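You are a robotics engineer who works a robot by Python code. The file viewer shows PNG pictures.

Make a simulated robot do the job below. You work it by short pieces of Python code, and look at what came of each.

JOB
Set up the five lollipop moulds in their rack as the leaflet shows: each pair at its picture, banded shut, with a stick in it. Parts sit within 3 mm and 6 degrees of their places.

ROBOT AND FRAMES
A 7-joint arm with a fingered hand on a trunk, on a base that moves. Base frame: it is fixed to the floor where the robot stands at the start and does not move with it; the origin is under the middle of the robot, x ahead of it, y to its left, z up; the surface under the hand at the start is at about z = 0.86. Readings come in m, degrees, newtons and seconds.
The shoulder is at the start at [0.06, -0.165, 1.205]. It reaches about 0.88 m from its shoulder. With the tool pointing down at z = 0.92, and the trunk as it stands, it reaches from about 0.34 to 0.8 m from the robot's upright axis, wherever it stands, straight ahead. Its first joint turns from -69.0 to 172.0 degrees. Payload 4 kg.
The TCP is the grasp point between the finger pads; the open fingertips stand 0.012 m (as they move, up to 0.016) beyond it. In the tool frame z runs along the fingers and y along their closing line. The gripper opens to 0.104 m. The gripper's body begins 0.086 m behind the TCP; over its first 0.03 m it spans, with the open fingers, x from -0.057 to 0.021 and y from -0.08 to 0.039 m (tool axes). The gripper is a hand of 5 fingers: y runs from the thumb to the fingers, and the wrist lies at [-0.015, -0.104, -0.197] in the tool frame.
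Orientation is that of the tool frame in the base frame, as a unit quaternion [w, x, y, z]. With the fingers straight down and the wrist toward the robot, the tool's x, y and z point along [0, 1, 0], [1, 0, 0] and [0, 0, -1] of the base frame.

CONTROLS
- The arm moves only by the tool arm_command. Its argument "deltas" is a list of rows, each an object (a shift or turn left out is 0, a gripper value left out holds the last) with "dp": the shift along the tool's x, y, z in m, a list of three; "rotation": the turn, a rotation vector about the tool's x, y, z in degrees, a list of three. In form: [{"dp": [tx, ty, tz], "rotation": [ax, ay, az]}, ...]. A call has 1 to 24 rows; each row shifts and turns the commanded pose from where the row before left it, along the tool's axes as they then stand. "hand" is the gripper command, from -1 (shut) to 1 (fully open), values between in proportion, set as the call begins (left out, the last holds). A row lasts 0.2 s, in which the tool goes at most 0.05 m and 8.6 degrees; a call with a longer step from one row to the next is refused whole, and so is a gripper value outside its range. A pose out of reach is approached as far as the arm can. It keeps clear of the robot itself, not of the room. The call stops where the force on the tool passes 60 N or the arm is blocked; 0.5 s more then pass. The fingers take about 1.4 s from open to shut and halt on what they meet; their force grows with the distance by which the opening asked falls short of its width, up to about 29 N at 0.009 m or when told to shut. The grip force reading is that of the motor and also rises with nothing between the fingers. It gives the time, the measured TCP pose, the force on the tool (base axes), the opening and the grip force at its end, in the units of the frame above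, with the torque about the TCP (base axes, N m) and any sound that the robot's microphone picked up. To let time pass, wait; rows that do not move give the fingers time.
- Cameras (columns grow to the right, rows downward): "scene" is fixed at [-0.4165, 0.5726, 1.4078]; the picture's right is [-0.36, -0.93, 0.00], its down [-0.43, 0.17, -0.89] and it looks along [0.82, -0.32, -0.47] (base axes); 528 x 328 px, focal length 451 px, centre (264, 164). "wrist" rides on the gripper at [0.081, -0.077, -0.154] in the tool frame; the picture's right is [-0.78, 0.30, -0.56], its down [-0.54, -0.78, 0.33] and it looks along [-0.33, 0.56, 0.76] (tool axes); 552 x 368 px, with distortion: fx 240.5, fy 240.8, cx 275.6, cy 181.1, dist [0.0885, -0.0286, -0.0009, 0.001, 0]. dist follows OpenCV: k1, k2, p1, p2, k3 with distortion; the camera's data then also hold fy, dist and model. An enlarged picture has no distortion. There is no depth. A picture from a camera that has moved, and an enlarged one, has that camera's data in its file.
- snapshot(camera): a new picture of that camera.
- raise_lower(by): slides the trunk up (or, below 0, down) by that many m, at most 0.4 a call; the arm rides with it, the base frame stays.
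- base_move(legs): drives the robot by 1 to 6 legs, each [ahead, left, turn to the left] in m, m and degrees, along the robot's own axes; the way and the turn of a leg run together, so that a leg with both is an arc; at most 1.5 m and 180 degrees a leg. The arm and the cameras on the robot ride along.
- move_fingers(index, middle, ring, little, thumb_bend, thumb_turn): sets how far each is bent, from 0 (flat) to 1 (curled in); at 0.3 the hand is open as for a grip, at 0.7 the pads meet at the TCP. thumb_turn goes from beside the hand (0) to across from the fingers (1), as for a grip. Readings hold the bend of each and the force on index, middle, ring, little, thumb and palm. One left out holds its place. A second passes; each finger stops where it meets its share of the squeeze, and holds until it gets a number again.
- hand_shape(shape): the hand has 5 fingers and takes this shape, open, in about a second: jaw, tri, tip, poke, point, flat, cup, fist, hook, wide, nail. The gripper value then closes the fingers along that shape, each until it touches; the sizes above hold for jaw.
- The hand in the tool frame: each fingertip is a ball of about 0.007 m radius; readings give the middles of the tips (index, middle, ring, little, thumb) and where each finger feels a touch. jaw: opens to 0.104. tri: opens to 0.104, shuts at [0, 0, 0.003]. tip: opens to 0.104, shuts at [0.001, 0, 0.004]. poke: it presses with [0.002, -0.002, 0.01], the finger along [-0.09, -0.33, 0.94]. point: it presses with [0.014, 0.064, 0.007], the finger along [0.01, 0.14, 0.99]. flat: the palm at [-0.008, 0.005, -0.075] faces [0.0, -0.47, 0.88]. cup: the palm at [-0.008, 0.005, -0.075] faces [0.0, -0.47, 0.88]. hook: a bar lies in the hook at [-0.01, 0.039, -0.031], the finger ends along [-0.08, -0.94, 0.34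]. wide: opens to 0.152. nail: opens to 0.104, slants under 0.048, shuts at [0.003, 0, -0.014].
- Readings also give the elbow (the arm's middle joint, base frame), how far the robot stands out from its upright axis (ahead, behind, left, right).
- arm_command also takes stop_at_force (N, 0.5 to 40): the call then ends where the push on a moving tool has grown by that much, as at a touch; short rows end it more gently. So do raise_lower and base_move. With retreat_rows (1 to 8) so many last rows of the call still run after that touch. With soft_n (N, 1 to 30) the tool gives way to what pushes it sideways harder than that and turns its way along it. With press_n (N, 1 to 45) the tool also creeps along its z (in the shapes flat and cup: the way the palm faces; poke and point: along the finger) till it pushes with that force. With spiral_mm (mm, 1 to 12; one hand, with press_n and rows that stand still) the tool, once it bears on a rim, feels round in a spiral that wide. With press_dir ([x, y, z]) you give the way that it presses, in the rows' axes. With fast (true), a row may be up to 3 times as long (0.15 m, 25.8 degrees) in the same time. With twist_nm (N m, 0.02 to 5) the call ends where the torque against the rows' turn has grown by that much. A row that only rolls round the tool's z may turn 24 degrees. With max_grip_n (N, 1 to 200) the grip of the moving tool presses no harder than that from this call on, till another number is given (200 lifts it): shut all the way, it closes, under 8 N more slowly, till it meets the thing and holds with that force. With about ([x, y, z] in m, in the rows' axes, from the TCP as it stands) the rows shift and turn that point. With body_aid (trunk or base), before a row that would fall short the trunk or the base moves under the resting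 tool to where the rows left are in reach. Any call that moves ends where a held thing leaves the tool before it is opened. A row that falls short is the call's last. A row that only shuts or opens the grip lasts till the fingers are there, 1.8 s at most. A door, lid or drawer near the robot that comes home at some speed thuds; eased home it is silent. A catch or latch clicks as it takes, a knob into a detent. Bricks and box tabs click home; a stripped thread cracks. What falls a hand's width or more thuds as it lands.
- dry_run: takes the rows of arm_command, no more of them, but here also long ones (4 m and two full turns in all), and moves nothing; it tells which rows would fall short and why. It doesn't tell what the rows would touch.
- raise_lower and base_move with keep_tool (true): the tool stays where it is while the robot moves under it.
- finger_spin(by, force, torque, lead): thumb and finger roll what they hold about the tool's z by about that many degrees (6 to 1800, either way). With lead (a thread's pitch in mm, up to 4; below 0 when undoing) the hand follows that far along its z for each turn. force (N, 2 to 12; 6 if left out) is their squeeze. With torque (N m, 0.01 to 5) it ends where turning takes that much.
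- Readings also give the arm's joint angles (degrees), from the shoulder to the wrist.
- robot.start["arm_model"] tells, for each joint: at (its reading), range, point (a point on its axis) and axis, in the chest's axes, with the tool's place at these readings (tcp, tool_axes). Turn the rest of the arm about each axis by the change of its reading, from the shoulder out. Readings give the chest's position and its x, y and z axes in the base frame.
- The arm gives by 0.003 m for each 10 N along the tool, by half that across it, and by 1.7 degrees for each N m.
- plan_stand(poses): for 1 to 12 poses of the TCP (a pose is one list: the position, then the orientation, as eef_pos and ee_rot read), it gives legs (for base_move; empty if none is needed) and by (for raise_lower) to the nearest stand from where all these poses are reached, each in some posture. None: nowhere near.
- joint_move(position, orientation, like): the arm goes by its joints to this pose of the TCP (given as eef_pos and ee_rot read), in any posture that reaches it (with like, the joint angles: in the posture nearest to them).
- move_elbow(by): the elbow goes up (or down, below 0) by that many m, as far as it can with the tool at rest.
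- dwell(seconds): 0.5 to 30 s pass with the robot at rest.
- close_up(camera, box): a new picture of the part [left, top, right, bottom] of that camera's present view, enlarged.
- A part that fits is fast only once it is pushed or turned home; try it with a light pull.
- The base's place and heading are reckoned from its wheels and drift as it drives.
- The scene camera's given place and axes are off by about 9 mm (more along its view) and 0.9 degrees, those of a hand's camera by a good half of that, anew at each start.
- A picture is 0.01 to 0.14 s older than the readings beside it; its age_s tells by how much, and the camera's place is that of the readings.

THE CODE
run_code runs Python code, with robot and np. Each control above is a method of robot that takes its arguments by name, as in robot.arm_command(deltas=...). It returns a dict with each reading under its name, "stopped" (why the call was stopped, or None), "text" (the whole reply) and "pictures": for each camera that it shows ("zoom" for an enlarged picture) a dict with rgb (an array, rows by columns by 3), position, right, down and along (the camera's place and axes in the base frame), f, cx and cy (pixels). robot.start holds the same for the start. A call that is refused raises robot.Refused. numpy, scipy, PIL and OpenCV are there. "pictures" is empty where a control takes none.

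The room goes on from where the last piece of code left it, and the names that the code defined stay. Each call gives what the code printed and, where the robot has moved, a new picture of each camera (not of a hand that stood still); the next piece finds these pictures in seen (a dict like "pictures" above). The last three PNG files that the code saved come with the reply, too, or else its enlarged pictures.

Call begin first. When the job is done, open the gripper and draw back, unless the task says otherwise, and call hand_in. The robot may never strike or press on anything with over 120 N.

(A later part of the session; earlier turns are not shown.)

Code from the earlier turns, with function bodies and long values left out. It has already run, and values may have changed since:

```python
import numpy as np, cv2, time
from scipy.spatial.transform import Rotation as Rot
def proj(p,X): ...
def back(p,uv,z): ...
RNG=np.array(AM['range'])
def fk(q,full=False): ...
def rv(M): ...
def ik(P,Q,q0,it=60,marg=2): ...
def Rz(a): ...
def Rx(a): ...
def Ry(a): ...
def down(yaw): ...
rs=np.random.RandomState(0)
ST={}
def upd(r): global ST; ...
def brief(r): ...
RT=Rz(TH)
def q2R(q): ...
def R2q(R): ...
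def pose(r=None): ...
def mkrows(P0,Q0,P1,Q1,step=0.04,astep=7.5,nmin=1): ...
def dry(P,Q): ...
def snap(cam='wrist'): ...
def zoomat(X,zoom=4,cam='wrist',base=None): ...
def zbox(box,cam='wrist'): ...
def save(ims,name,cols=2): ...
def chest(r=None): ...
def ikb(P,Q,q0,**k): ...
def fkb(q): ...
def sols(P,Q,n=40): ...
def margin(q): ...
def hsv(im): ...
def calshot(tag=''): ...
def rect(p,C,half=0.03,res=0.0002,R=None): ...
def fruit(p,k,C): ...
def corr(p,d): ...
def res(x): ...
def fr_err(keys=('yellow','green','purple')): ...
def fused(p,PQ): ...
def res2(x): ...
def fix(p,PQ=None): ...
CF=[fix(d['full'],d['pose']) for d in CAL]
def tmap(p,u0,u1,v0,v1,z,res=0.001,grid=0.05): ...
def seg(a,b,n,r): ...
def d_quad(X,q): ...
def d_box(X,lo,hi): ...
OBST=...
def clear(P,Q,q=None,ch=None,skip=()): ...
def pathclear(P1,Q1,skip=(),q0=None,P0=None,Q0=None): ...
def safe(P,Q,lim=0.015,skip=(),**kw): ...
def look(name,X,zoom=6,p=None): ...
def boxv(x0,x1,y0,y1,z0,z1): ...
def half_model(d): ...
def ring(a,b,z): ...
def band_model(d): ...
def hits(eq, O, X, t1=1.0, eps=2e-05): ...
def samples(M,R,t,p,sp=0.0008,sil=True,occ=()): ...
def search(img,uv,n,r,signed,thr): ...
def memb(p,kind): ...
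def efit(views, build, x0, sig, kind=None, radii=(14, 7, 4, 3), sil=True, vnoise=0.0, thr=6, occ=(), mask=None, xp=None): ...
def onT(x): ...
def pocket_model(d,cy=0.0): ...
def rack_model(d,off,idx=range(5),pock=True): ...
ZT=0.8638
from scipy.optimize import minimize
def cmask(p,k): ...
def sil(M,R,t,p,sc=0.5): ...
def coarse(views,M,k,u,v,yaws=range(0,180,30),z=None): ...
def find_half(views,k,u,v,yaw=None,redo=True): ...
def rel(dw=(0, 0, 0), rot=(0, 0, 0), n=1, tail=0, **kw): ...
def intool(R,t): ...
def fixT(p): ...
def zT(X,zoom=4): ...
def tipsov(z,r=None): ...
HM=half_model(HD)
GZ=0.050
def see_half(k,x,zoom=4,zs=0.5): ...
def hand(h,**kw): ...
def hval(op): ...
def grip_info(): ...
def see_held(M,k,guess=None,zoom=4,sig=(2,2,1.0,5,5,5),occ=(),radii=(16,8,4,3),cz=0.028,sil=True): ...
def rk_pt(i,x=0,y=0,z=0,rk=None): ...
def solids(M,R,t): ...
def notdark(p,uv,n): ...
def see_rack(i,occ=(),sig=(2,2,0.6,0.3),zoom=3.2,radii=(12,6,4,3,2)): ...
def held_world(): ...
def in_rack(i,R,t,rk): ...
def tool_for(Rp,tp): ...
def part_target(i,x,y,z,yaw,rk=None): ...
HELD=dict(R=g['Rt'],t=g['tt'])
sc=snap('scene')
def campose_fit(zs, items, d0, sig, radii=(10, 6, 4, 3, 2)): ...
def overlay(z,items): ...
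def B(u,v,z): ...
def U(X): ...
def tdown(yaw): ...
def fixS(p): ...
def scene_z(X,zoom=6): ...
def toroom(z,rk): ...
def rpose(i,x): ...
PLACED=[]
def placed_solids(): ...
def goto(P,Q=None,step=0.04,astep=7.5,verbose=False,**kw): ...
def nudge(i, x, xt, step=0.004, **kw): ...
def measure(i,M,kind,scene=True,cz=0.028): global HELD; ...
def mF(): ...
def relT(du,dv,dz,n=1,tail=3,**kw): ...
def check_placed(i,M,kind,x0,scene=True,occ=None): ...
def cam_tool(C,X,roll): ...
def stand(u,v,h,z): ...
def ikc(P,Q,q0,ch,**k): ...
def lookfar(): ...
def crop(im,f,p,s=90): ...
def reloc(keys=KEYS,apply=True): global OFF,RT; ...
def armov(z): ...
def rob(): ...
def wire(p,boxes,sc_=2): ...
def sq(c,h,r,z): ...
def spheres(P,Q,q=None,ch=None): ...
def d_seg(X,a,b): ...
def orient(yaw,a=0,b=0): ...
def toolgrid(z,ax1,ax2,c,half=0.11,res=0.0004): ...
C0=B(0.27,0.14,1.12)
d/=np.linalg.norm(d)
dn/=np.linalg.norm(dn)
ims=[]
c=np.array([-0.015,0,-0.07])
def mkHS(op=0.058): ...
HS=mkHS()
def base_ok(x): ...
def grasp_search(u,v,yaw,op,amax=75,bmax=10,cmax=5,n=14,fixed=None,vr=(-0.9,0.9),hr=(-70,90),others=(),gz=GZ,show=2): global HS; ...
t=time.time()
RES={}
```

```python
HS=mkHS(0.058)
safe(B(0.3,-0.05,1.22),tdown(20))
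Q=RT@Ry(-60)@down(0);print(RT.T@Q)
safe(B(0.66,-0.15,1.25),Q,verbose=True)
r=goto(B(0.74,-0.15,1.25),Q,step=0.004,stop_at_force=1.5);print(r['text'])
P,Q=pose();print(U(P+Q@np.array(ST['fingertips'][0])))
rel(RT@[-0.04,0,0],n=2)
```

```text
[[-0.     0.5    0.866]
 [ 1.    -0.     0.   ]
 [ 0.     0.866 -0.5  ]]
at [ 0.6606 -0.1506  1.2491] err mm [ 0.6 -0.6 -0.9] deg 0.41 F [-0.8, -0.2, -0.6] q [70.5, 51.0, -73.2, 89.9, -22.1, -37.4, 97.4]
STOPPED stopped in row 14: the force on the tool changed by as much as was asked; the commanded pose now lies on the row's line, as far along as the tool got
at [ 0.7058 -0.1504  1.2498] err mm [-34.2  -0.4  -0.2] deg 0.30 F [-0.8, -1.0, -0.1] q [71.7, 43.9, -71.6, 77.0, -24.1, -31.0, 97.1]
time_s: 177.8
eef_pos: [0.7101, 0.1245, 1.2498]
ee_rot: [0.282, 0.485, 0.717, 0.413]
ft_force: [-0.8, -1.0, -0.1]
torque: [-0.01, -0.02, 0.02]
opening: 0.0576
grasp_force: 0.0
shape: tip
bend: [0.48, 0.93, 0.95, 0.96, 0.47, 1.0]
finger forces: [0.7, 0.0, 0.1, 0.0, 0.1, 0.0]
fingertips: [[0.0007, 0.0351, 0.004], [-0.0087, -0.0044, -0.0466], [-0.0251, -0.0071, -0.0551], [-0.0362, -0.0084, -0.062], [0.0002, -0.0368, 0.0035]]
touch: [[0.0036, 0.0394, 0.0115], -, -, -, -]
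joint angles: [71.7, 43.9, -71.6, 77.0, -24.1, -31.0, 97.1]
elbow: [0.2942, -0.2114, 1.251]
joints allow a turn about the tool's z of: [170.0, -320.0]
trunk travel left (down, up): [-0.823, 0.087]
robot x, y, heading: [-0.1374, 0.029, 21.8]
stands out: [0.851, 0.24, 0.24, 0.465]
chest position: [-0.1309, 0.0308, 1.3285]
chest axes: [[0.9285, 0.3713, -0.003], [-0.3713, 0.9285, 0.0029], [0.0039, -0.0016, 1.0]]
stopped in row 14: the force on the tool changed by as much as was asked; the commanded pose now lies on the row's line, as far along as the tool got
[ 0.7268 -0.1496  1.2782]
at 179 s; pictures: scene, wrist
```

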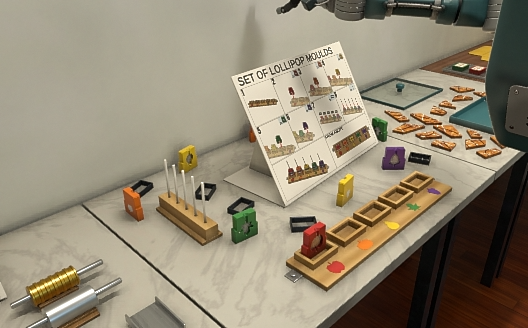

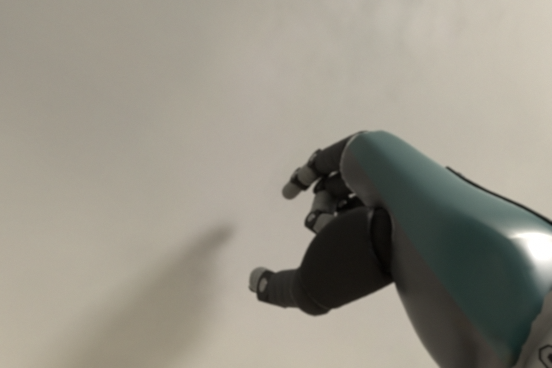

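```python
OBST['wall']=lambda X:(0.7325-0.018*X[:,1])-X[:,0]
safe(B(0.3,-0.3,1.22),tdown(10))
safe(B(0.12,-0.5,1.22),tdown(-30),verbose=True);p1=fix(snap())
P,Q=cam_tool(B(-0.12,-0.45,1.25),B(0.15,-0.65,0.3),-20)
print(U(P),RT.T@Q,pathclear(P,Q))
```

```text
at [ 0.1179 -0.4994  1.2212] err mm [-2.1  0.6  1.2] deg 0.05 F [-0.2, 0.5, 0.3] q [95.3, 131.7, -75.4, 115.5, 85.9, -72.2, 14.0]
[-0.1489 -0.496   1.067 ] [[ 0.958   0.1086  0.2656]
 [ 0.0509 -0.9753  0.2151]
 [ 0.2824 -0.1926 -0.9398]] ({'leaflet': 0.453, 'wall': 0.574, 'sticks': 0.595, 'props': 0.501}, False, array([ 168.    ,  145.    ,  -60.2204,   94.8035,   21.9612, -113.    ,  -12.8619]))
at 185 s; pictures: scene, wrist
```

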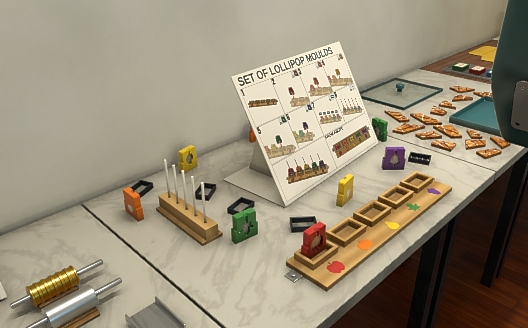

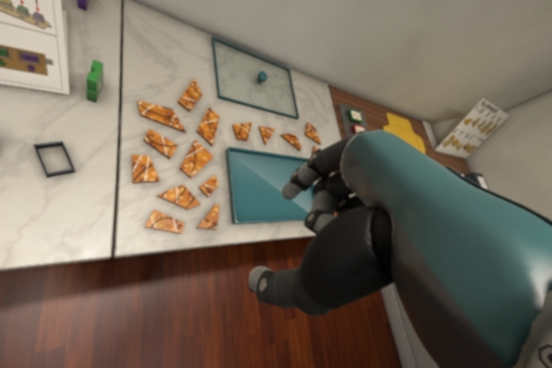

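```python
r=upd(robot.move_elbow(by=-0.2));print(r['joint angles'],U(r['elbow']))
safe(B(-0.06,-0.58,1.12),tdown(-15),verbose=True);p2=fix(snap())
save([tmap(p1,-0.2,0.8,-1.4,-0.2,ZT,0.0012,0.1)],'a.png')
z=fix(zbox([0,90,300,290]));z['rgb']=np.clip((z['rgb']/255.)**0.5*255,0,255).astype(np.uint8);ZL=z
save([cv2.resize(z['rgb'],None,fx=2,fy=2)],'b.png')
```

```text
[163.5, 128.6, -98.4, 115.4, 57.6, -115.6, 0.3] [-0.1067 -0.3632  1.1409]
at [-0.0606 -0.581   1.1222] err mm [-0.6 -1.   2.2] deg 0.38 F [-0.2, -1.3, 0.4] q [136.6, 143.2, -77.6, 91.3, 75.9, -101.1, -43.8]
at 189 s; pictures: scene, wrist, a.png, b.png
```

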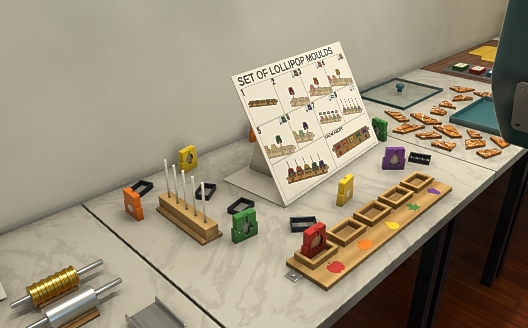

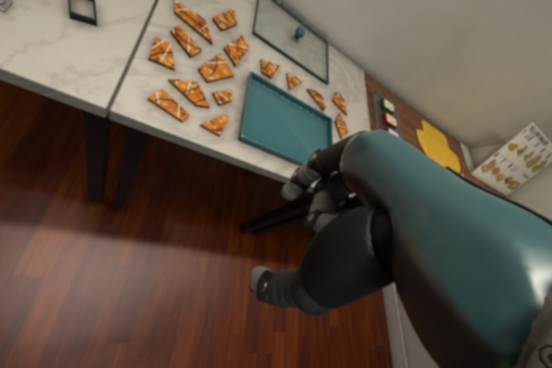

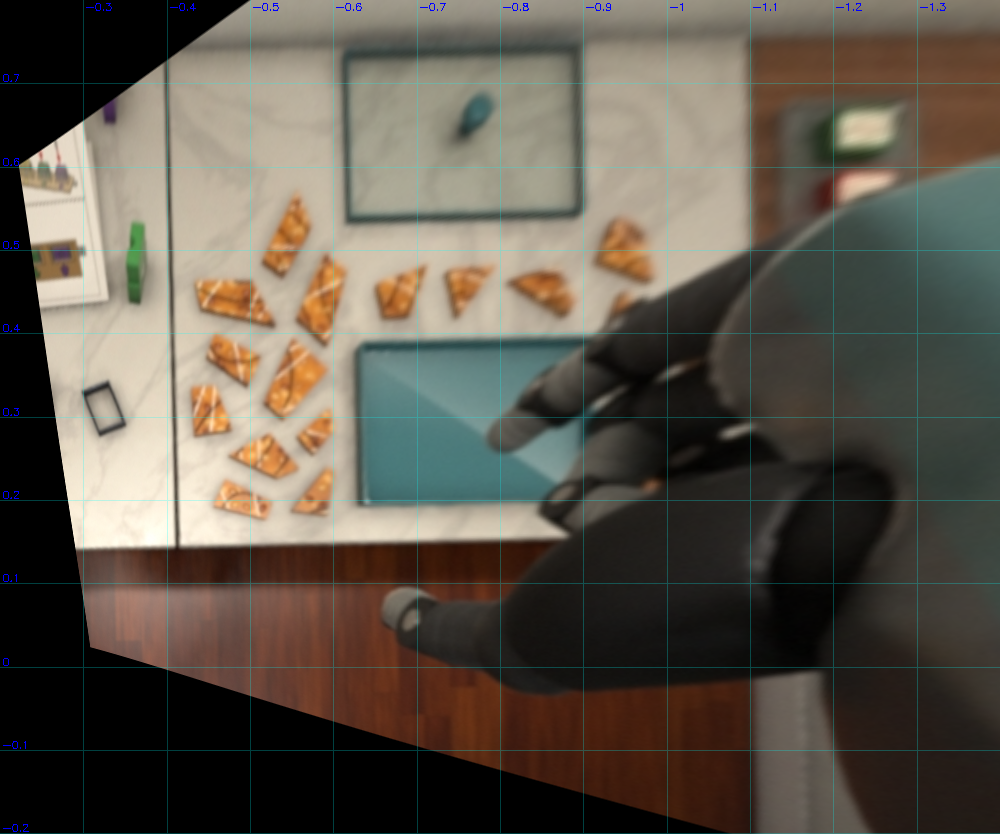

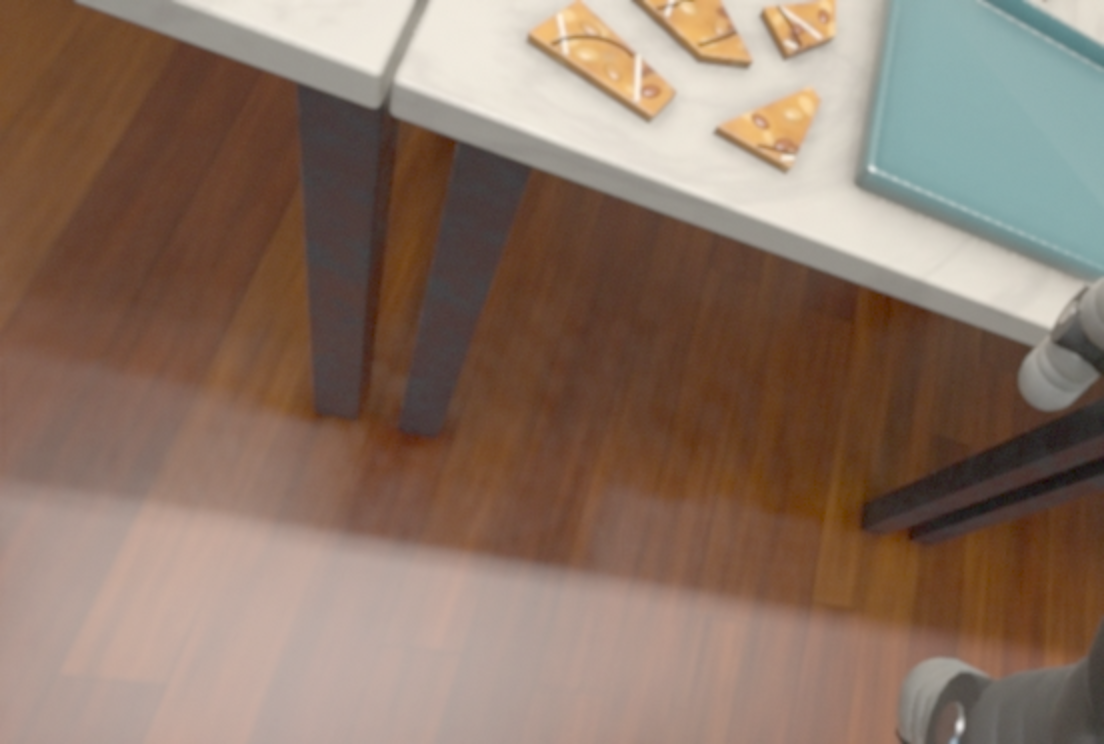

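```python
for uv in [(314,415),(358,419),(400,431),(442,436),(862,527),(876,536),(910,538),(922,546)]:
    print(uv,U(back(ZL,np.array(uv)/2,0)).round(3))
print(U(back(p2,(397,368),0)),U(back(p2,(383,293),0)))
safe(B(0.25,-0.3,1.15),tdown(45),verbose=True)
q1,ok=ikb(*pose(),[70,70,-70,110,100,-70,0]);print(q1,ok,U(fkb(q1)[2][3]),U(ST['elbow']))
```

```text
(314, 415) [ 0.218 -0.349  0.   ]
(358, 419) [ 0.226 -0.391  0.   ]
(400, 431) [ 0.223 -0.436  0.   ]
(442, 436) [ 0.229 -0.479  0.   ]
(862, 527) [ 0.243 -1.054  0.   ]
(876, 536) [ 0.234 -1.079  0.   ]
(910, 538) [ 0.244 -1.138  0.   ]
(922, 546) [ 0.236 -1.161  0.   ]
[-0.3982 -2.366   0.    ] [ 0.0498 -2.3171  0.    ]
at [ 0.2496 -0.3002  1.1494] err mm [-0.4 -0.2 -0.6] deg 0.12 F [-0.6, 0.5, 0.7] q [137.5, 111.0, -121.2, 117.1, 103.2, -78.8, -34.5]
[ 66.6637 107.6532 -69.4077 116.2525 120.0847 -56.6022 -44.0293] True [-0.1315 -0.4177  1.3698] [-0.1159 -0.4062  1.2443]
at 192 s; pictures: scene, wrist
```

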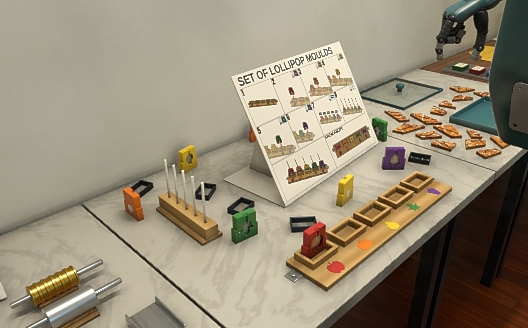

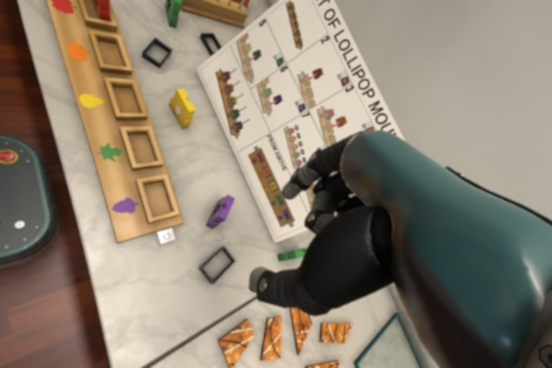

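```python
def base_ok(x):
    R=Rz(x[2])[:2,:2];o=[]
    for lu,lv in[(0.228,0.36),(0.226,0.445),(0.24,-0.37),(0.244,-0.457),(0.255,-1.075),(0.256,-1.16)]:
        L=(np.array([lu,lv])-x[:2])@R;d=np.abs(L)-0.17
        o.append(np.linalg.norm(np.maximum(d,0))+min(d.max(),0)-0.07-0.025)
    col=np.array([[-0.02,0.085],[-0.02,-0.085],[-0.18,0.085],[-0.18,-0.085]])@R.T+x[:2]
    return np.r_[o,0.135-0.018*col[:,1]-col[:,0]]
for st in [(0.01,-0.765,88,1.22),(-0.06,-0.6,88,1.22),(-0.06,-0.68,88,1.22),(-0.06,-0.55,88,1.32)]:
    print(st,base_ok(np.array(st[:3])).min().round(3))
    print(' orange');grasp_search(0.6917,-0.1136,159.3,0.026,n=10,bmax=14,cmax=10,fixed=st,gz=0.046,show=2)
    print(' red');grasp_search(0.6913,-0.2412,110.1,0.058,n=6,bmax=4,cmax=3,fixed=st,show=1)
    print(' purple');grasp_search(0.677,-0.3365,86.4,0.03,n=6,bmax=2,cmax=2,fixed=st,gz=0.046,show=1)
```

```text
(0.01, -0.765, 88, 1.22) 0.055
 orange
   [ 0.01 -0.76 88.    1.22] [-63.  14.  -9.] [  49.   52.  -29.   26.  118.  -35. -151.] {'leaflet': 0.024, 'wall': 0.017, 'props': 0.024, 'table': 0.028}
   [ 0.01 -0.76 88.    1.22] [-63.  13.  -9.] [  55.   56.  -58.   26.  149.  -31. -159.] {'leaflet': 0.024, 'wall': 0.017, 'props': 0.024, 'table': 0.027}
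 red
   [ 0.01 -0.76 88.    1.22] [-33.  -1.  -3.] [ 18.  56.  11.  63.  59. -52. -62.] {'leaflet': 0.03, 'wall': 0.025, 'props': 0.027, 'table': 0.038}
 purple
   [ 0.01 -0.76 88.    1.22] [-41.   1.   0.] [ 30.  93. -59.  91.  28. -36.  33.] {'wall': 0.045, 'table': 0.035}
(-0.06, -0.6, 88, 1.22) 0.034
 orange
   [-0.06 -0.6  88.    1.22] [-64.  11. -10.] [   8.   66.    1.   42.  135.  -44. -160.] {'leaflet': 0.02, 'wall': 0.017, 'props': 0.027, 'table': 0.022}
   [-0.06 -0.6  88.    1.22] [-64.  11. -10.] [   8.   66.    1.   42.  135.  -44. -160.] {'leaflet': 0.02, 'wall': 0.017, 'props': 0.028, 'table': 0.022}
 red
   [-0.06 -0.6  88.    1.22] [-33.  -1.  -3.] [ 106.  102. -126.   67.  -52.   27.   91.] {'leaflet': 0.03, 'wall': 0.025, 'props': 0.027, 'table': 0.038}
 purple
   [-0.06 -0.6  88.    1.22] [-41.   1.  -0.] [ 122.  126. -125.   93.   46.  -35.  -23.] {'wall': 0.046, 'table': 0.035}
(-0.06, -0.68, 88, 1.22) 0.046
 orange
   [-0.06 -0.68 88.    1.22] [-68.  14. -10.] [ 42.  61. -40.  24. -26.  39.   8.] {'leaflet': 0.011, 'wall': 0.018, 'props': 0.016, 'table': 0.012}
   [-0.06 -0.68 88.    1.22] [-68.  14. -10.] [ 42.  62. -41.  24. -25.  39.   8.] {'leaflet': 0.011, 'wall': 0.018, 'props': 0.016, 'table': 0.012}
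 red
   [-0.06 -0.68 88.    1.22] [-33.  -1.  -3.] [ 26.  87. -50.  57. 133. -26. -88.] {'leaflet': 0.03, 'wall': 0.025, 'props': 0.027, 'table': 0.038}
 purple
   [-0.06 -0.68 88.    1.22] [-41.   1.   0.] [ 26. 103. -70.  87.  17. -18.  50.] {'wall': 0.045, 'table': 0.035}
(-0.06, -0.55, 88, 1.32) 0.03
 orange
   [-0.06 -0.55 88.    1.32] [-70.  14.  -9.] [  7.  60. -12.  29. -11.  46. -13.] {'leaflet': -0.0, 'wall': 0.017, 'props': 0.016, 'table': 0.003}
   [-0.06 -0.55 88.    1.32] [-70.  14.  -9.] [  7.  59.  -9.  28. -15.  47. -12.] {'leaflet': -0.0, 'wall': 0.017, 'props': 0.017, 'table': 0.003}
 red
   [-0.06 -0.55 88.    1.32] [-33.  -1.  -3.] [  73.   92. -130.   60.   37.   25.   22.] {'leaflet': 0.03, 'wall': 0.025, 'props': 0.027, 'table': 0.038}
 purple
   [-0.06 -0.55 88.    1.32] [-48.   1.   1.] [  65.  102. -128.   87.  -41.  -32.  101.] {'leaflet': 0.049, 'wall': 0.05, 'table': 0.035}
at 192 s; pictures: none, as the robot has not moved
```

```python
for uv in [(203,81),(0,5),(238,10),(372,105),(380,130)]: print(uv,U(back(CF[12],uv,0)).round(2))
PARTS={'yellow_n':(0.320,-0.031),'purple_n':(0.335,-0.243),'green_r':(0.462,-0.362),'green_l':(0.385,0.22),'orange_l':(0.59,0.345),'yellow_f':(0.695,0.135),'orange_f':(0.6917,-0.1136),'red_f':(0.6913,-0.2412),'purple_f':(0.677,-0.3365)}
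PYAW={'yellow_n':-79.1,'purple_n':45,'green_r':-4,'green_l':65,'orange_l':-145,'yellow_f':75,'orange_f':-110.7,'red_f':110.1,'purple_f':-3.6}
def d_part(X,k):
    L=(X-np.r_[PARTS[k],ZT])@Rz(PYAW[k]);return d_box(L,[-0.027,-0.007,0],[0.027,0.007,0.058])
BANDS={'b1':(0.318,0.108),'b2':(0.452,0.16),'b3':(0.56,0.175),'b4':(0.675,0.28),'b5':(0.31,-0.325)}
OBST['table']=lambda X:d_box(X,[0.135,-2,0.83],[0.75,2,ZT])
OBST['rack']=lambda X:d_box(X,[0.165,-0.245,0.86],[0.265,0.22,0.89])
OBST['neigh']=lambda X:np.minimum(np.minimum(d_box(X,[0.17,-1.05,0.86],[0.58,-0.42,0.875]),d_box(X,[0.19,-0.95,0.86],[0.75,-0.61,0.895])),d_box(X,[0.62,-0.79,0.86],[0.68,-0.73,0.915]))
OBST['foot']=lambda X:d_box(X,[0.4,-0.32,0.86],[0.625,0.11,0.868])
def allobs():
    o=dict(OBST)
    for k in PARTS: o[k]=lambda X,k=k:d_part(X,k)
    for k,b in BANDS.items(): o[k]=lambda X,b=b:d_box(X,[b[0]-0.03,b[1]-0.03,0.86],[b[0]+0.03,b[1]+0.03,0.878])
    for i in set(p[1] for p in PLACED):
        c=U(rk_pt(i));top=0.934;o['mould%d'%i]=lambda X,c=c:d_box(X,[c[0]-0.017,c[1]-0.027,0.86],[c[0]+0.017,c[1]+0.027,0.934])
    for i in STICKS_IN:
        c=U(rk_pt(i));o['stick%d'%i]=lambda X,c=c:d_seg(X,[c[0],c[1],0.9],[c[0],c[1],1.02])-0.004
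    return o
STICKS_IN=[];CARRY=None   # CARRY: spheres of the held part in the tool frame
def carry_spheres(M_kind='half'):
    R,t=HELD['R'],HELD['t']
    if M_kind=='half': L=np.array([[x,0,z] for x in(-0.02,0,0.02) for z in(0.007,0.025,0.05)]);r=0.0085
    else: L=np.array([[x,y,0.007] for x in(-0.021,0,0.021) for y in(-0.012,0.012)]);r=0.008
    return np.c_[L@R.T+t,np.full(len(L),r)]
def clear(P,Q,q=None,ch=None,skip=()):
    S=spheres(P,Q,q,ch);X=U(S[:,:3]);o={}
    if CARRY is not None: Xc=U(P+CARRY[:,:3]@Q.T)
    for k,f in allobs().items():
        if k in skip: continue
        d=(f(X)-S[:,3]).min()
        if CARRY is not None and '~'+k not in skip: d=min(d,(f(Xc)-CARRY[:,3]).min())
        o[k]=round(float(d),3)
    return o
def near(m,lim=0.04): return {k:v for k,v in m.items() if v<lim}
def drive(u,v,h,**kw):
    r0=rob();d=(np.array([u,v])-r0[:2])@Rz(r0[2])[:2,:2];dh=h-r0[2];legs=[]
    if np.linalg.norm(d)>0.003: legs.append([float(d[0]),float(d[1]),0.0])
    if abs(dh)>0.3: legs.append([0.0,0.0,float(dh)])
    if legs:
        r=upd(robot.base_move(legs=legs,**kw))
        if r['stopped']: print('BASE STOPPED',r['stopped'])
    print('base at',rob().round(3))
print(near(clear(*pose(),ST['joint angles']),0.2))
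```

```text
(203, 81) [-0.99 -0.07  0.  ]
(0, 5) [-0.82 -0.89  0.  ]
(238, 10) [-1.83  0.02  0.  ]
(372, 105) [-1.86  1.66  0.  ]
(380, 130) [-1.57  1.75  0.  ]
{}
at 192 s; pictures: none, as the robot has not moved
```

```python
def jmove(P,Q,like,lim=0.03,skip=()):
    q1,ok=ikb(P,Q,like);assert ok,'no ik'
    q0=np.array(ST['joint angles']);m={}
    for s in np.linspace(0,1,25):
        q=q0+(q1-q0)*s;p,R,_=fkb(q)
        for k,v in clear(p,R,q,skip=skip).items(): m[k]=min(m.get(k,9),v)
    if min(m.values())<lim: raise RuntimeError('joint path too near %s'%near(m,lim))
    r=upd(robot.joint_move(position=[float(x) for x in P],orientation=R2q(Q),like=[float(x) for x in q1]))
    print('jmove',r['stopped'],q1.round(0),'->',r['joint angles']);return r
safe(B(0.3,-0.08,1.17),tdown(45))
jmove(B(0.3,-0.08,1.17),tdown(45),[55,50,-55,110,85,-75,0])
drive(-0.2,-0.755,rob()[2])
drive(-0.2,-0.755,88.5)
brief(ST);print(U(ST['eef_pos']))
```

```text
jmove None [ 56.  73. -44. 133.  85. -70.  11.] -> [97.7, 77.0, -85.4, 132.5, 91.7, -61.6, 12.5]
base at [-0.194 -0.755 -0.027]
base at [-0.201 -0.753 86.773]
stopped None | pos [0.1109, -0.3303, 1.1704] rot [0.001, -0.53, 0.848, 0.0] F [-0.3, 0.4, 0.5] open 0.0588 grip 0.1 t 208.7
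[-0.0199 -0.3485  1.1704]
at 209 s; pictures: scene, wrist
```

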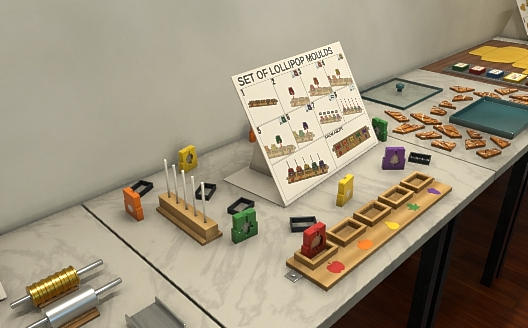

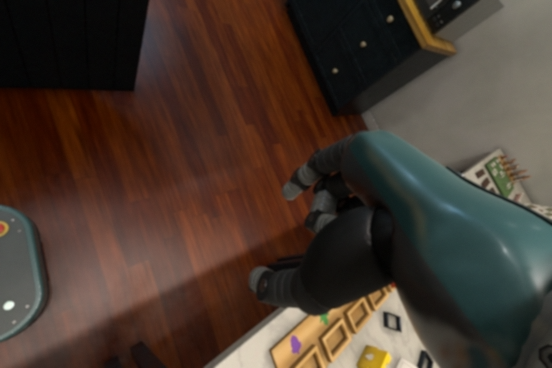

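```python
safe(B(0.24,-0.22,1.13),tdown(85),verbose=True)
reloc();print(rob(),base_ok(np.array([0.02,rob()[1],rob()[2]])).round(3))
```

```text
at [ 0.2403 -0.2211  1.1295] err mm [ 0.3 -1.1 -0.5] deg 0.13 F [0.4, -0.3, 0.0] q [90.3, 80.3, -88.4, 98.1, 76.1, -57.3, 23.8]
reloc n=3 shift [18.8 -2.9 -0. ] turn -1.11
reloc n=5 shift [0.3 0.6 0. ] turn -0.12
[-0.2042 -0.7587 87.9032] [0.861 0.945 0.134 0.051 0.062 0.141 0.215 0.045 0.223 0.054]
at 211 s; pictures: scene, wrist, 497_zoom.png, 498_zoom.png, 499_zoom.png
```

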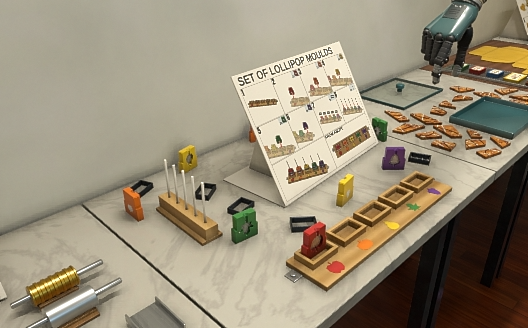

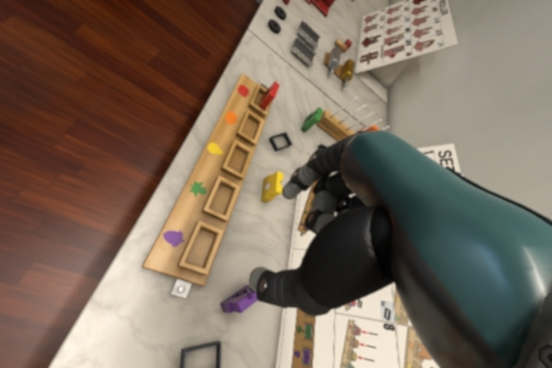

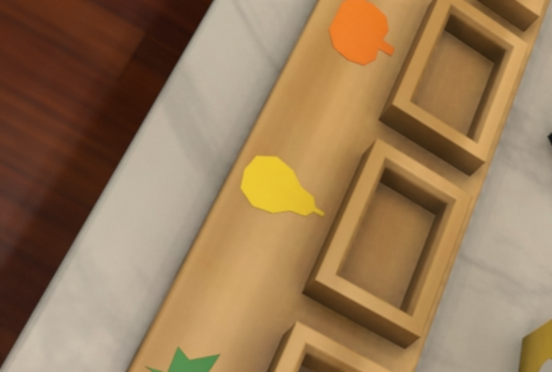

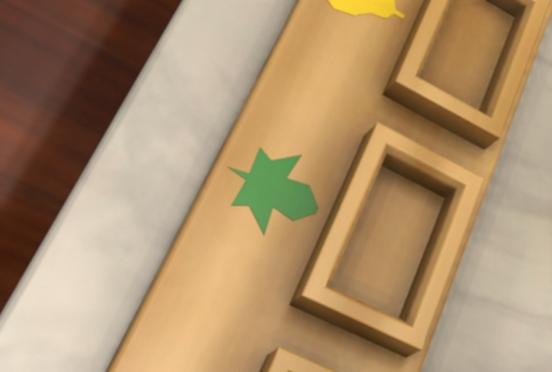

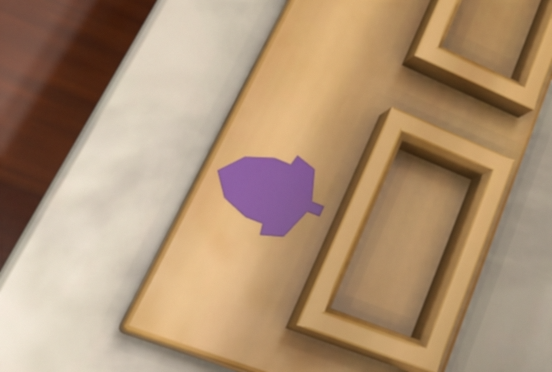

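```python
safe(B(0.05,-0.25,1.25),tdown(90))
drive(-0.08,-0.759,rob()[2])
drive(0.015,-0.759,rob()[2])
r=upd(robot.raise_lower(by=float(1.2-ST['chest position'][2])));print(U(r['eef_pos']),U(r['chest position']))
safe(B(0.25,-0.22,1.13),tdown(85),verbose=True)
reloc();print(rob(),base_ok(rob()).round(3))
p=fix(snap())
fpn=find_half([look('pn',B(0.335,-0.243,0.895),4,p)],'purple',335,-243)
save(fpn['ims'],'a.png')
```

```text
base at [-0.083 -0.758 88.103]
base at [ 0.013 -0.763 88.003]
[ 0.2712 -0.2507  1.1264] [ 0.0187 -0.7573  1.204 ]
at [ 0.2492 -0.2192  1.1273] err mm [-0.8  0.8 -2.7] deg 0.17 F [0.0, 0.0, -0.2] q [101.9, 61.4, -82.6, 111.8, 72.2, -82.3, 53.6]
reloc n=5 shift [-1.3 -2.6  0. ] turn 0.32
[ 0.0103 -0.7594 87.6867] [0.862 0.947 0.138 0.056 0.066 0.144 0.224 0.055 0.234 0.064]
purple half [ 329.57 -238.68  863.34   46.63] iou 0.68 inl 0.91 med 0.19
at 220 s; pictures: scene, wrist, a.png
```

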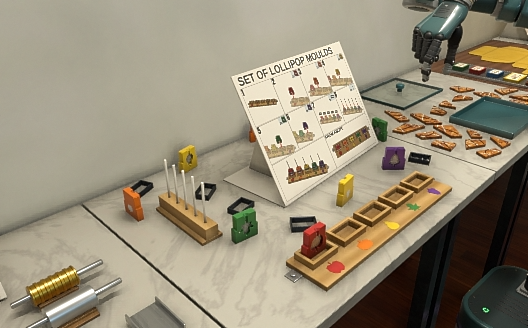

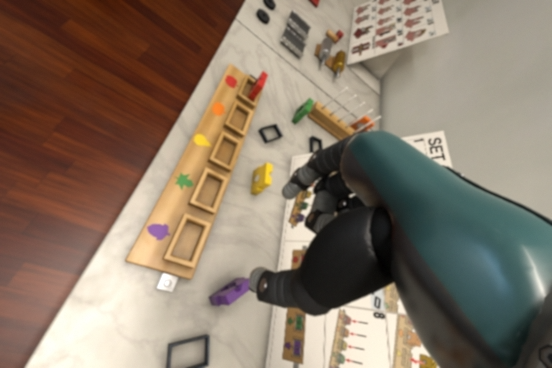

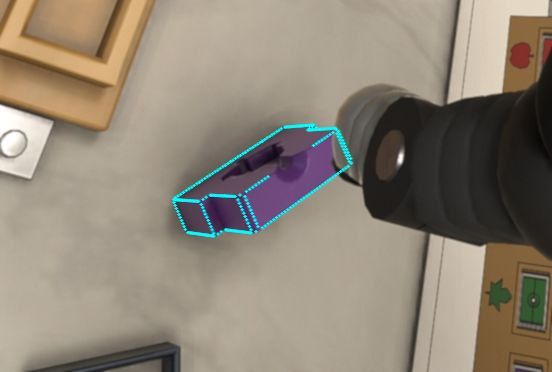

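```python
PARTS['purple_n']=(0.3296,-0.2387);PYAW['purple_n']=46.6
def safe(P,Q,lim=0.015,skip=(),**kw):
    P=np.asarray(P,float);m,ok,q=pathclear(P,Q,skip)
    if min(m.values())<lim: raise RuntimeError('too near %s'%near(m,lim))
    t=dry(P,Q)
    if not t.startswith('every'): raise RuntimeError(t[:300])
    return goto(P,Q,**kw)
def creep(P,Q,lim=0.008,skip=(),chunk=0.04,f=4,step=0.005):
    P0,Q0=pose();P=np.asarray(P,float);w=rv(Q0.T@Q);n=int(max(1,np.ceil(np.linalg.norm(P-P0)/chunk),np.ceil(np.degrees(np.linalg.norm(w))/12)))
    for s in np.linspace(0,1,n+1)[1:]:
        r=safe(P0+(P-P0)*s,Q0@Rot.from_rotvec(w*s).as_matrix(),lim,skip,step=step,astep=2.0,stop_at_force=f)
        if r['stopped']: print(r['text']);raise RuntimeError('stopped')
    print(' crept to',U(pose()[0]),'q',ST['joint angles'],near(clear(*pose(),ST['joint angles'],skip=skip),0.03))
def setop(op):
    global HS
    hand(hval(op));HS=mkHS(op)
def grasp_pose(x,dyaw,a=0,b=0,gz=0.047,dx=0.0):
    # fingertips' midpoint at height gz on the part whose table pose is x
    R,t=onT([x[0],x[1],ZT*1000,x[3]]);Q=orient(x[3]+dyaw,a,b);return t+R@[dx,0,gz]-Q@[0,0,0.003],Q
def see_half(k,x,zoom=4,zs=0.5,occ=(),radii=(14,7,4,3),coarse_=False):
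    z=zT(B(x[0]/1000,x[1]/1000,ZT+0.032),zoom)
    if coarse_:
        c,iou=coarse([z],HM,k,x[0],x[1],[x[3]]);x=[c[0],c[1],0,c[2]]
    f=efit([z],lambda x:(HM,*onT(x)),[x[0],x[1],ZT*1000,x[3]],[3,3,zs,4],k,radii=radii,occ=occ);f['z']=z
    print(' seen',f['x'].round(1),'inl %.2f'%f['inl']);return f
setop(0.034)
xp=np.array([677,-336.5,0,-3.6]);P,Q=grasp_pose(xp,90,-22,0,0.045)
safe(B(0.4,-0.42,1.08),tdown(86))
safe(B(0.58,-0.42,1.02),Q,verbose=True)
creep(P+[0,0,0.045],Q,chunk=0.08)
f=see_half('purple',xp,coarse_=True);save(f['ims'],'a.png')
```

```text
at [ 0.5808 -0.4179  1.0183] err mm [ 0.8  2.1 -1.7] deg 0.20 F [-0.5, -0.5, -0.3] q [95.0, 114.7, -91.3, 117.4, 65.6, -58.1, 2.9]
 crept to [ 0.6736 -0.3359  0.9568] q [90.0, 97.7, -98.7, 88.1, 71.7, -42.0, -6.2] {'wall': 0.028, 'purple_f': 0.027}
 seen [ 674.6 -334.3  863.5   -3.6] inl 0.97
at 232 s; pictures: scene, wrist, a.png
```

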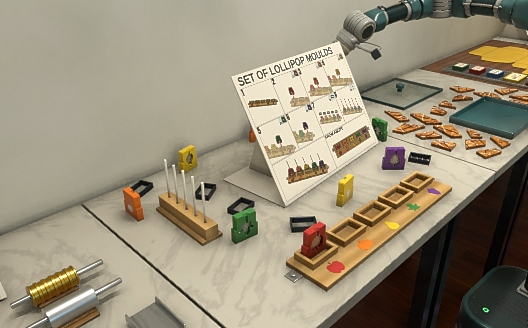

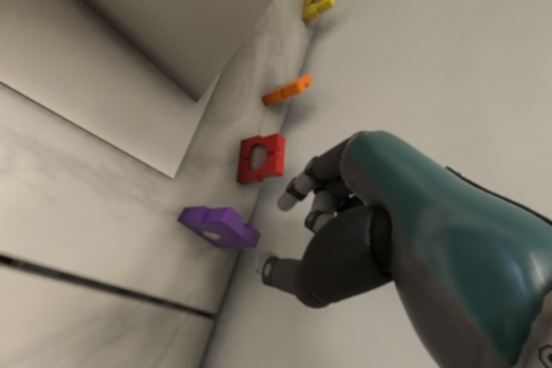

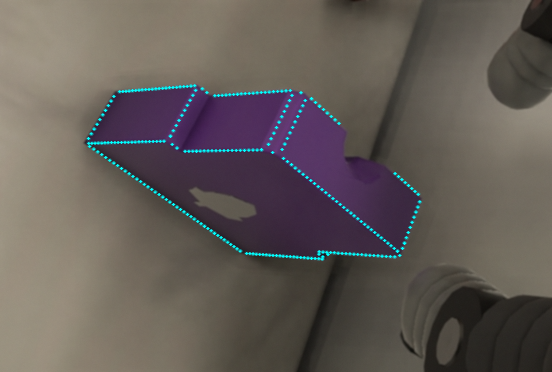

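```python
xp=f['x'].copy();P,Q=grasp_pose(xp,90,-22,0,0.046)
creep(P,Q,skip=('purple_f',),chunk=0.025)
f=see_half('purple',xp);xp=f['x'].copy();P2,Q2=grasp_pose(xp,90,-22,0,0.046);e=pose()[1].T@(P2-pose()[0]);print('err tool mm',e*1000)
if np.linalg.norm(e)>0.001:
    goto(P2,Q2);f=see_half('purple',xp);xp=f['x'].copy();P2,Q2=grasp_pose(xp,90,-22,0,0.046);print('err tool mm',pose()[1].T@(P2-pose()[0])*1000)
R0,t0=intool(f['R'],f['t'])
hand(hval(0.02));grip_info()
hand(-1,max_grip_n=7);grip_info();print(ST.get('touch'))
hand(-1,max_grip_n=14);grip_info()
g=see_held(HM,'purple',(R0,t0));save(f['ims']+g['ims'],'a.png')
```

```text
crept to [ 0.6748 -0.3328  0.913 ] q [85.8, 95.6, -102.7, 85.9, 70.4, -34.1, -3.1] {'wall': 0.027}
 seen [ 675.7 -334.2  863.1   -3.6] inl 0.82
err tool mm [ 0.2753 -1.2609  0.3409]
 seen [ 675.7 -334.4  863.7   -3.7] inl 0.83
err tool mm [ 0.1014 -0.0255  0.0869]
 open 0.0171 grip 0.0 ff [0.1, 0.0, 0.1, 0.0, 0.0, 0.1] tips [[0.0, 17.1, 4.4], [-7.6, -3.7, -47.0], [-0.3, -18.6, 4.1]] F [0.4, -0.3, 0.4]
 open 0.0072 grip 6.8 ff [7.8, 0.0, 0.0, 0.0, 7.5, 0.1] tips [[0.1, 12.4, 3.8], [-8.6, -3.0, -53.2], [-0.1, -12.7, 3.2]] F [0.3, 0.0, 0.7]
[[0.0019, 0.0078, 0.0037], None, None, None, [-0.0006, -0.0066, 0.0032]]
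 open 0.0061 grip 13.8 ff [14.8, 0.0, 0.0, 0.0, 13.6, 0.1] tips [[1.1, 10.3, 4.0], [-7.7, -3.2, -57.5], [-0.3, -10.9, 2.9]] F [-0.3, -0.4, 0.4]
 held: change [ 0.83  1.14 -0.08  1.25 -0.24 -3.64] sd [0.18 0.24 0.4  0.16 0.25 0.15] foot in tool [17.9 -1.  45.8] inl 0.80
at 239 s; pictures: scene, wrist, a.png
```

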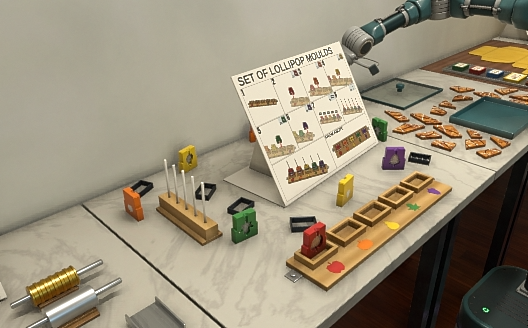

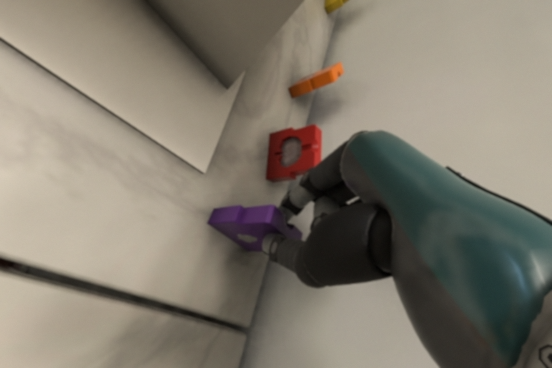

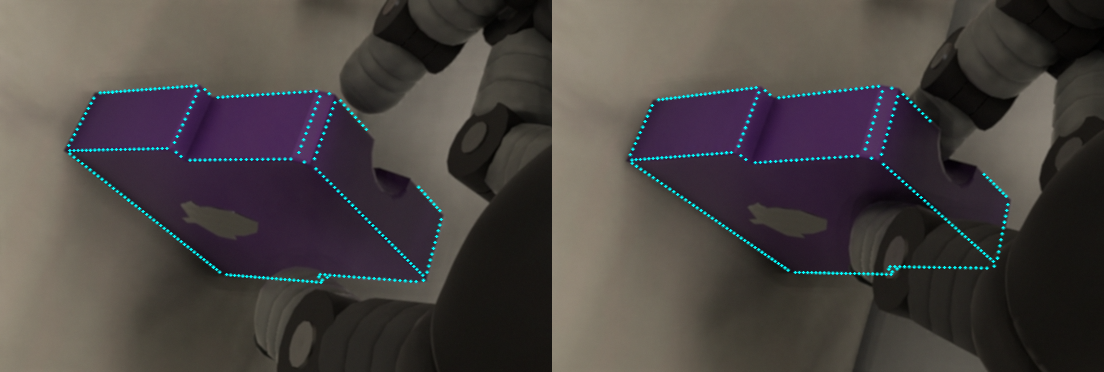

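```python
HELD=dict(R=g['Rt'],t=g['tt']);del PARTS['purple_f']
rel([0,0,0.02],n=4);grip_info()
g=see_held(HM,'purple');HELD=dict(R=g['Rt'],t=g['tt']);CARRY=carry_spheres()
def stand_pose(u,v,phi,h):
    R,t=onT([u*1000,v*1000,(ZT+h)*1000,phi]);return tool_for(R,t)
P,Q=pose()
safe(B(0.63,-0.38,1.02),Q,step=0.02)
safe(B(0.42,-0.41,1.02),Q,step=0.03)
safe(B(0.3,-0.33,1.02),Q,step=0.03)
safe(*stand_pose(0.33,-0.135,300,0.09),step=0.03,astep=5,verbose=True)
g=see_held(HM,'purple');HELD=dict(R=g['Rt'],t=g['tt']);save(g['ims'],'a.png')
```

```text
open 0.006 grip 13.6 ff [14.8, 0.1, 0.0, 0.1, 13.6, 0.0] tips [[1.1, 10.3, 4.0], [-8.4, -1.1, -58.9], [-0.3, -10.9, 2.9]] F [0.9, -0.7, -1.4]
 held: change [ 0.1  -0.06  0.07  0.16 -0.27  0.02] sd [0.19 0.25 0.43 0.17 0.24 0.15] foot in tool [17.8 -1.1 46. ] inl 0.79
at [ 0.3277 -0.1348  1.0035] err mm [-1.3  0.5  0.4] deg 0.11 F [1.0, 0.5, -0.9] q [89.4, 33.6, -88.6, 70.3, 48.9, -112.1, 81.7]
 held: change [0.23 0.18 0.52 0.02 0.63 1.  ] sd [0.2  0.26 0.45 0.18 0.25 0.15] foot in tool [18.5 -0.7 46.3] inl 0.78
at 249 s; pictures: scene, wrist, a.png
```

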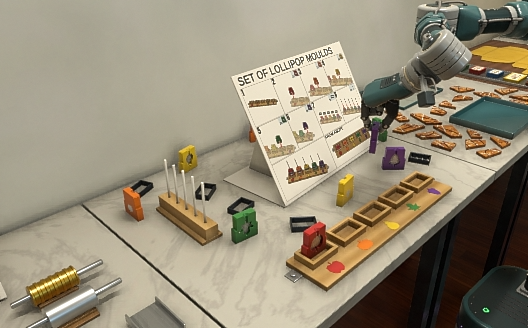

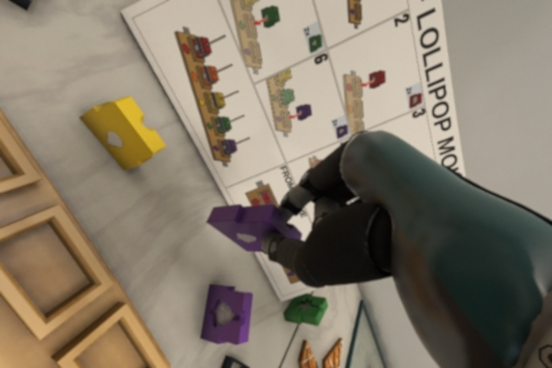

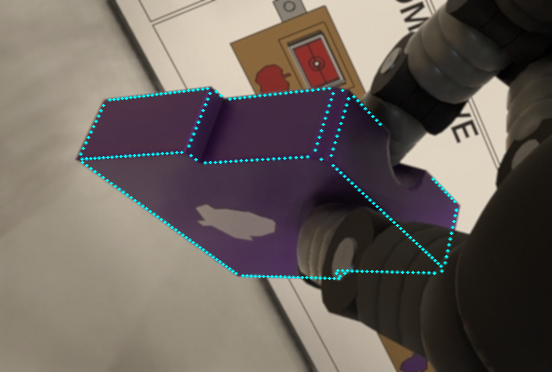

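```python
def touch_down(maxmm=10,f=2.0):
    F0=np.array(upd(robot.dwell(seconds=0.5))['ft_force'])
    r=rel([0,0,-maxmm/1000],n=int(np.ceil(maxmm/1.2)),stop_at_force=f)
    r=upd(robot.dwell(seconds=0.5));dF=(np.array(r['ft_force'])-F0)@RT
    R,t=held_world();print(' touch: dF',dF.round(2),'foot z %.1f'%(U(t)[2]*1000),'tilt',np.degrees((RT.T@R)[:2,2]).round(1));return dF
def set_down(name,k,u,v,phi,op,up=0.045,out=None):
    global HELD,CARRY
    safe(*stand_pose(u,v,phi,0.007),skip=('~table','~foot'),lim=0.01,step=0.015)
    g=see_held(HM,k);HELD=dict(R=g['Rt'],t=g['tt'])
    goto(*stand_pose(u,v,phi,0.004))
    dF=touch_down(9)
    if dF[2]<0.8: raise RuntimeError('no touch')
    R,t=held_world();x=np.r_[U(t)*1000,np.degrees(np.arctan2(*(RT.T@R)[[1,0],0]))]
    hand(hval(max(ST['opening']+0.014,op-0.01)));setop(op);CARRY=None
    PARTS[name]=(x[0]/1000,x[1]/1000);PYAW[name]=x[3]
    rel([0,0,up] if out is None else out,n=6)
    f=see_half(k,x);PARTS[name]=(f['x'][0]/1000,f['x'][1]/1000);PYAW[name]=f['x'][3];save(f['ims'],'a.png');return f
f=set_down('purple_s','purple',0.33,-0.135,300,0.034)
```

```text
held: change [ 0.21 -0.2  -0.29 -0.13 -0.03  0.05] sd [0.19 0.25 0.42 0.17 0.25 0.14] foot in tool [18.7 -0.7 46. ] inl 0.79
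STOPPED stopped in row 8: the force on the tool changed by as much as was asked; the commanded pose now lies on the row's line, as far along as the tool got
 touch: dF [0.16 0.69 1.4 ] foot z 862.6 tilt [ 0. -0.]
 seen [ 329.  -138.   863.5  -59. ] inl 0.97
at 258 s; pictures: scene, wrist, a.png
```

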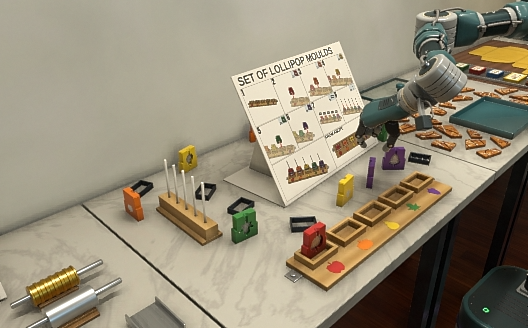

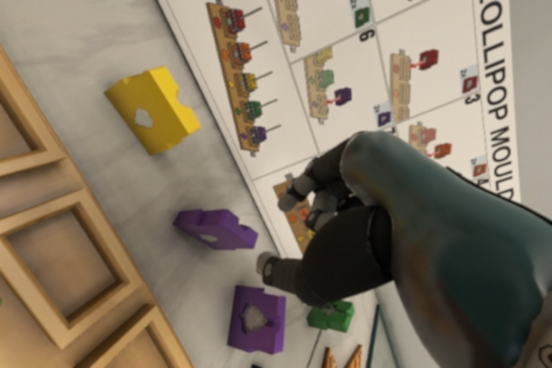

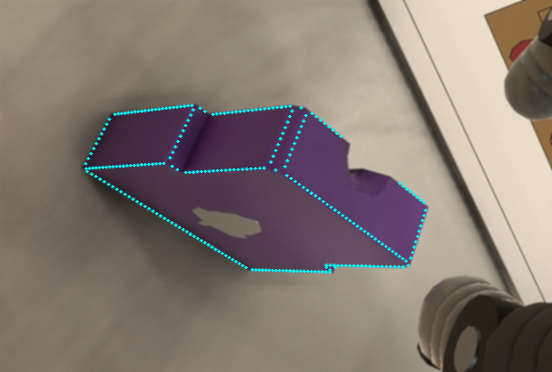

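```python
setop(0.064)
xr=np.array([690,-239.5,0,110.1]);P,Q=grasp_pose(xr,0,-33,0,0.047)
P0,Q0=pose();safe(np.r_[P0[:2],1.02],Q0)
safe(B(0.3,-0.33,1.03),tdown(80))
safe(B(0.42,-0.43,1.03),Q,verbose=True)
for W in [B(0.64,-0.40,0.97),P+RT@[-0.005,0,0.035],P]:
    print(near(pathclear(W,Q,skip=('red_f',))[0],0.035))
safe(B(0.64,-0.40,0.97),Q,step=0.02)
print(near(pathclear(P+RT@[-0.005,0,0.035],Q)[0],0.035))
```

```text
Traceback (most recent call last):
  File "code62", line 6, in <module>
    safe(B(0.42,-0.43,1.03),Q,verbose=True)
    ~~~~^^^^^^^^^^^^^^^^^^^^^^^^^^^^^^^^^^^
  File "code58", line 7, in safe
    if not t.startswith('every'): raise RuntimeError(t[:300])
                                  ^^^^^^^^^^^^^^^^^^^^^^^^^^^
RuntimeError: would fall short: row 3 (row 3: joint 4 at its end (1 is at the shoulder); short by 0.044 m and 12.0 degrees; the last pose is in reach with the trunk moved by -0.1 m; with body_aid the robot looks for a place from which the rows are in reach)
fingertips at the last pose, as now bent (base frame): [
at 262 s; pictures: scene, wrist
```

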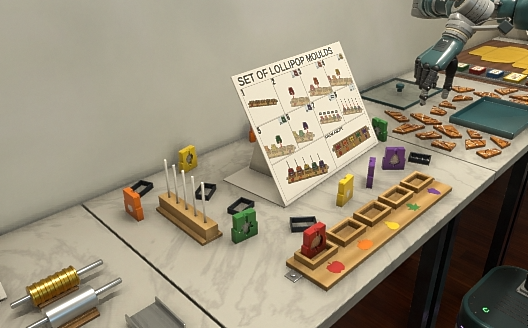

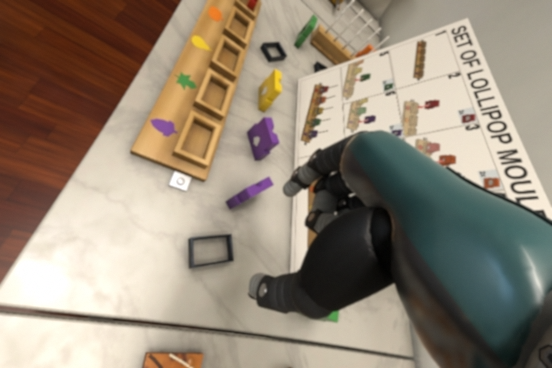

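```python
safe(B(0.45,-0.41,1.03),orient(90,-10),verbose=True)
safe(B(0.58,-0.41,1.0),orient(100,-25),verbose=True)
safe(B(0.66,-0.37,0.965),Q,step=0.02,verbose=True)
W=P+RT@[-0.005,0,0.035]
print(near(pathclear(W,Q)[0],0.035))
creep(W,Q,lim=0.012,chunk=0.05)
f=see_half('red',xr,coarse_=True);save(f['ims'],'a.png')
```

```text
at [ 0.4503 -0.4104  1.0295] err mm [ 0.3 -0.4 -0.5] deg 0.51 F [-0.3, -0.5, 0.6] q [85.3, 112.6, -81.4, 130.8, 73.5, -59.5, 18.4]
at [ 0.5805 -0.4091  0.9984] err mm [ 0.5  0.9 -1.6] deg 0.18 F [0.9, -0.3, 0.3] q [81.6, 115.5, -87.8, 114.9, 74.2, -42.3, -13.3]
at [ 0.66   -0.369   0.9649] err mm [-0.   1.  -0.1] deg 0.27 F [-0.3, 1.0, -0.2] q [80.4, 107.6, -93.3, 96.1, 88.3, -29.3, -43.5]
{'leaflet': 0.016, 'wall': 0.03, 'props': 0.024, 'red_f': 0.016}
 crept to [ 0.6833 -0.2411  0.9461] q [78.8, 85.0, -90.9, 71.0, 94.1, -30.7, -48.7] {'leaflet': 0.016, 'props': 0.024, 'red_f': 0.015}
 seen [ 688.3 -240.2  862.4  109.9] inl 0.80
at 274 s; pictures: scene, wrist, a.png
```

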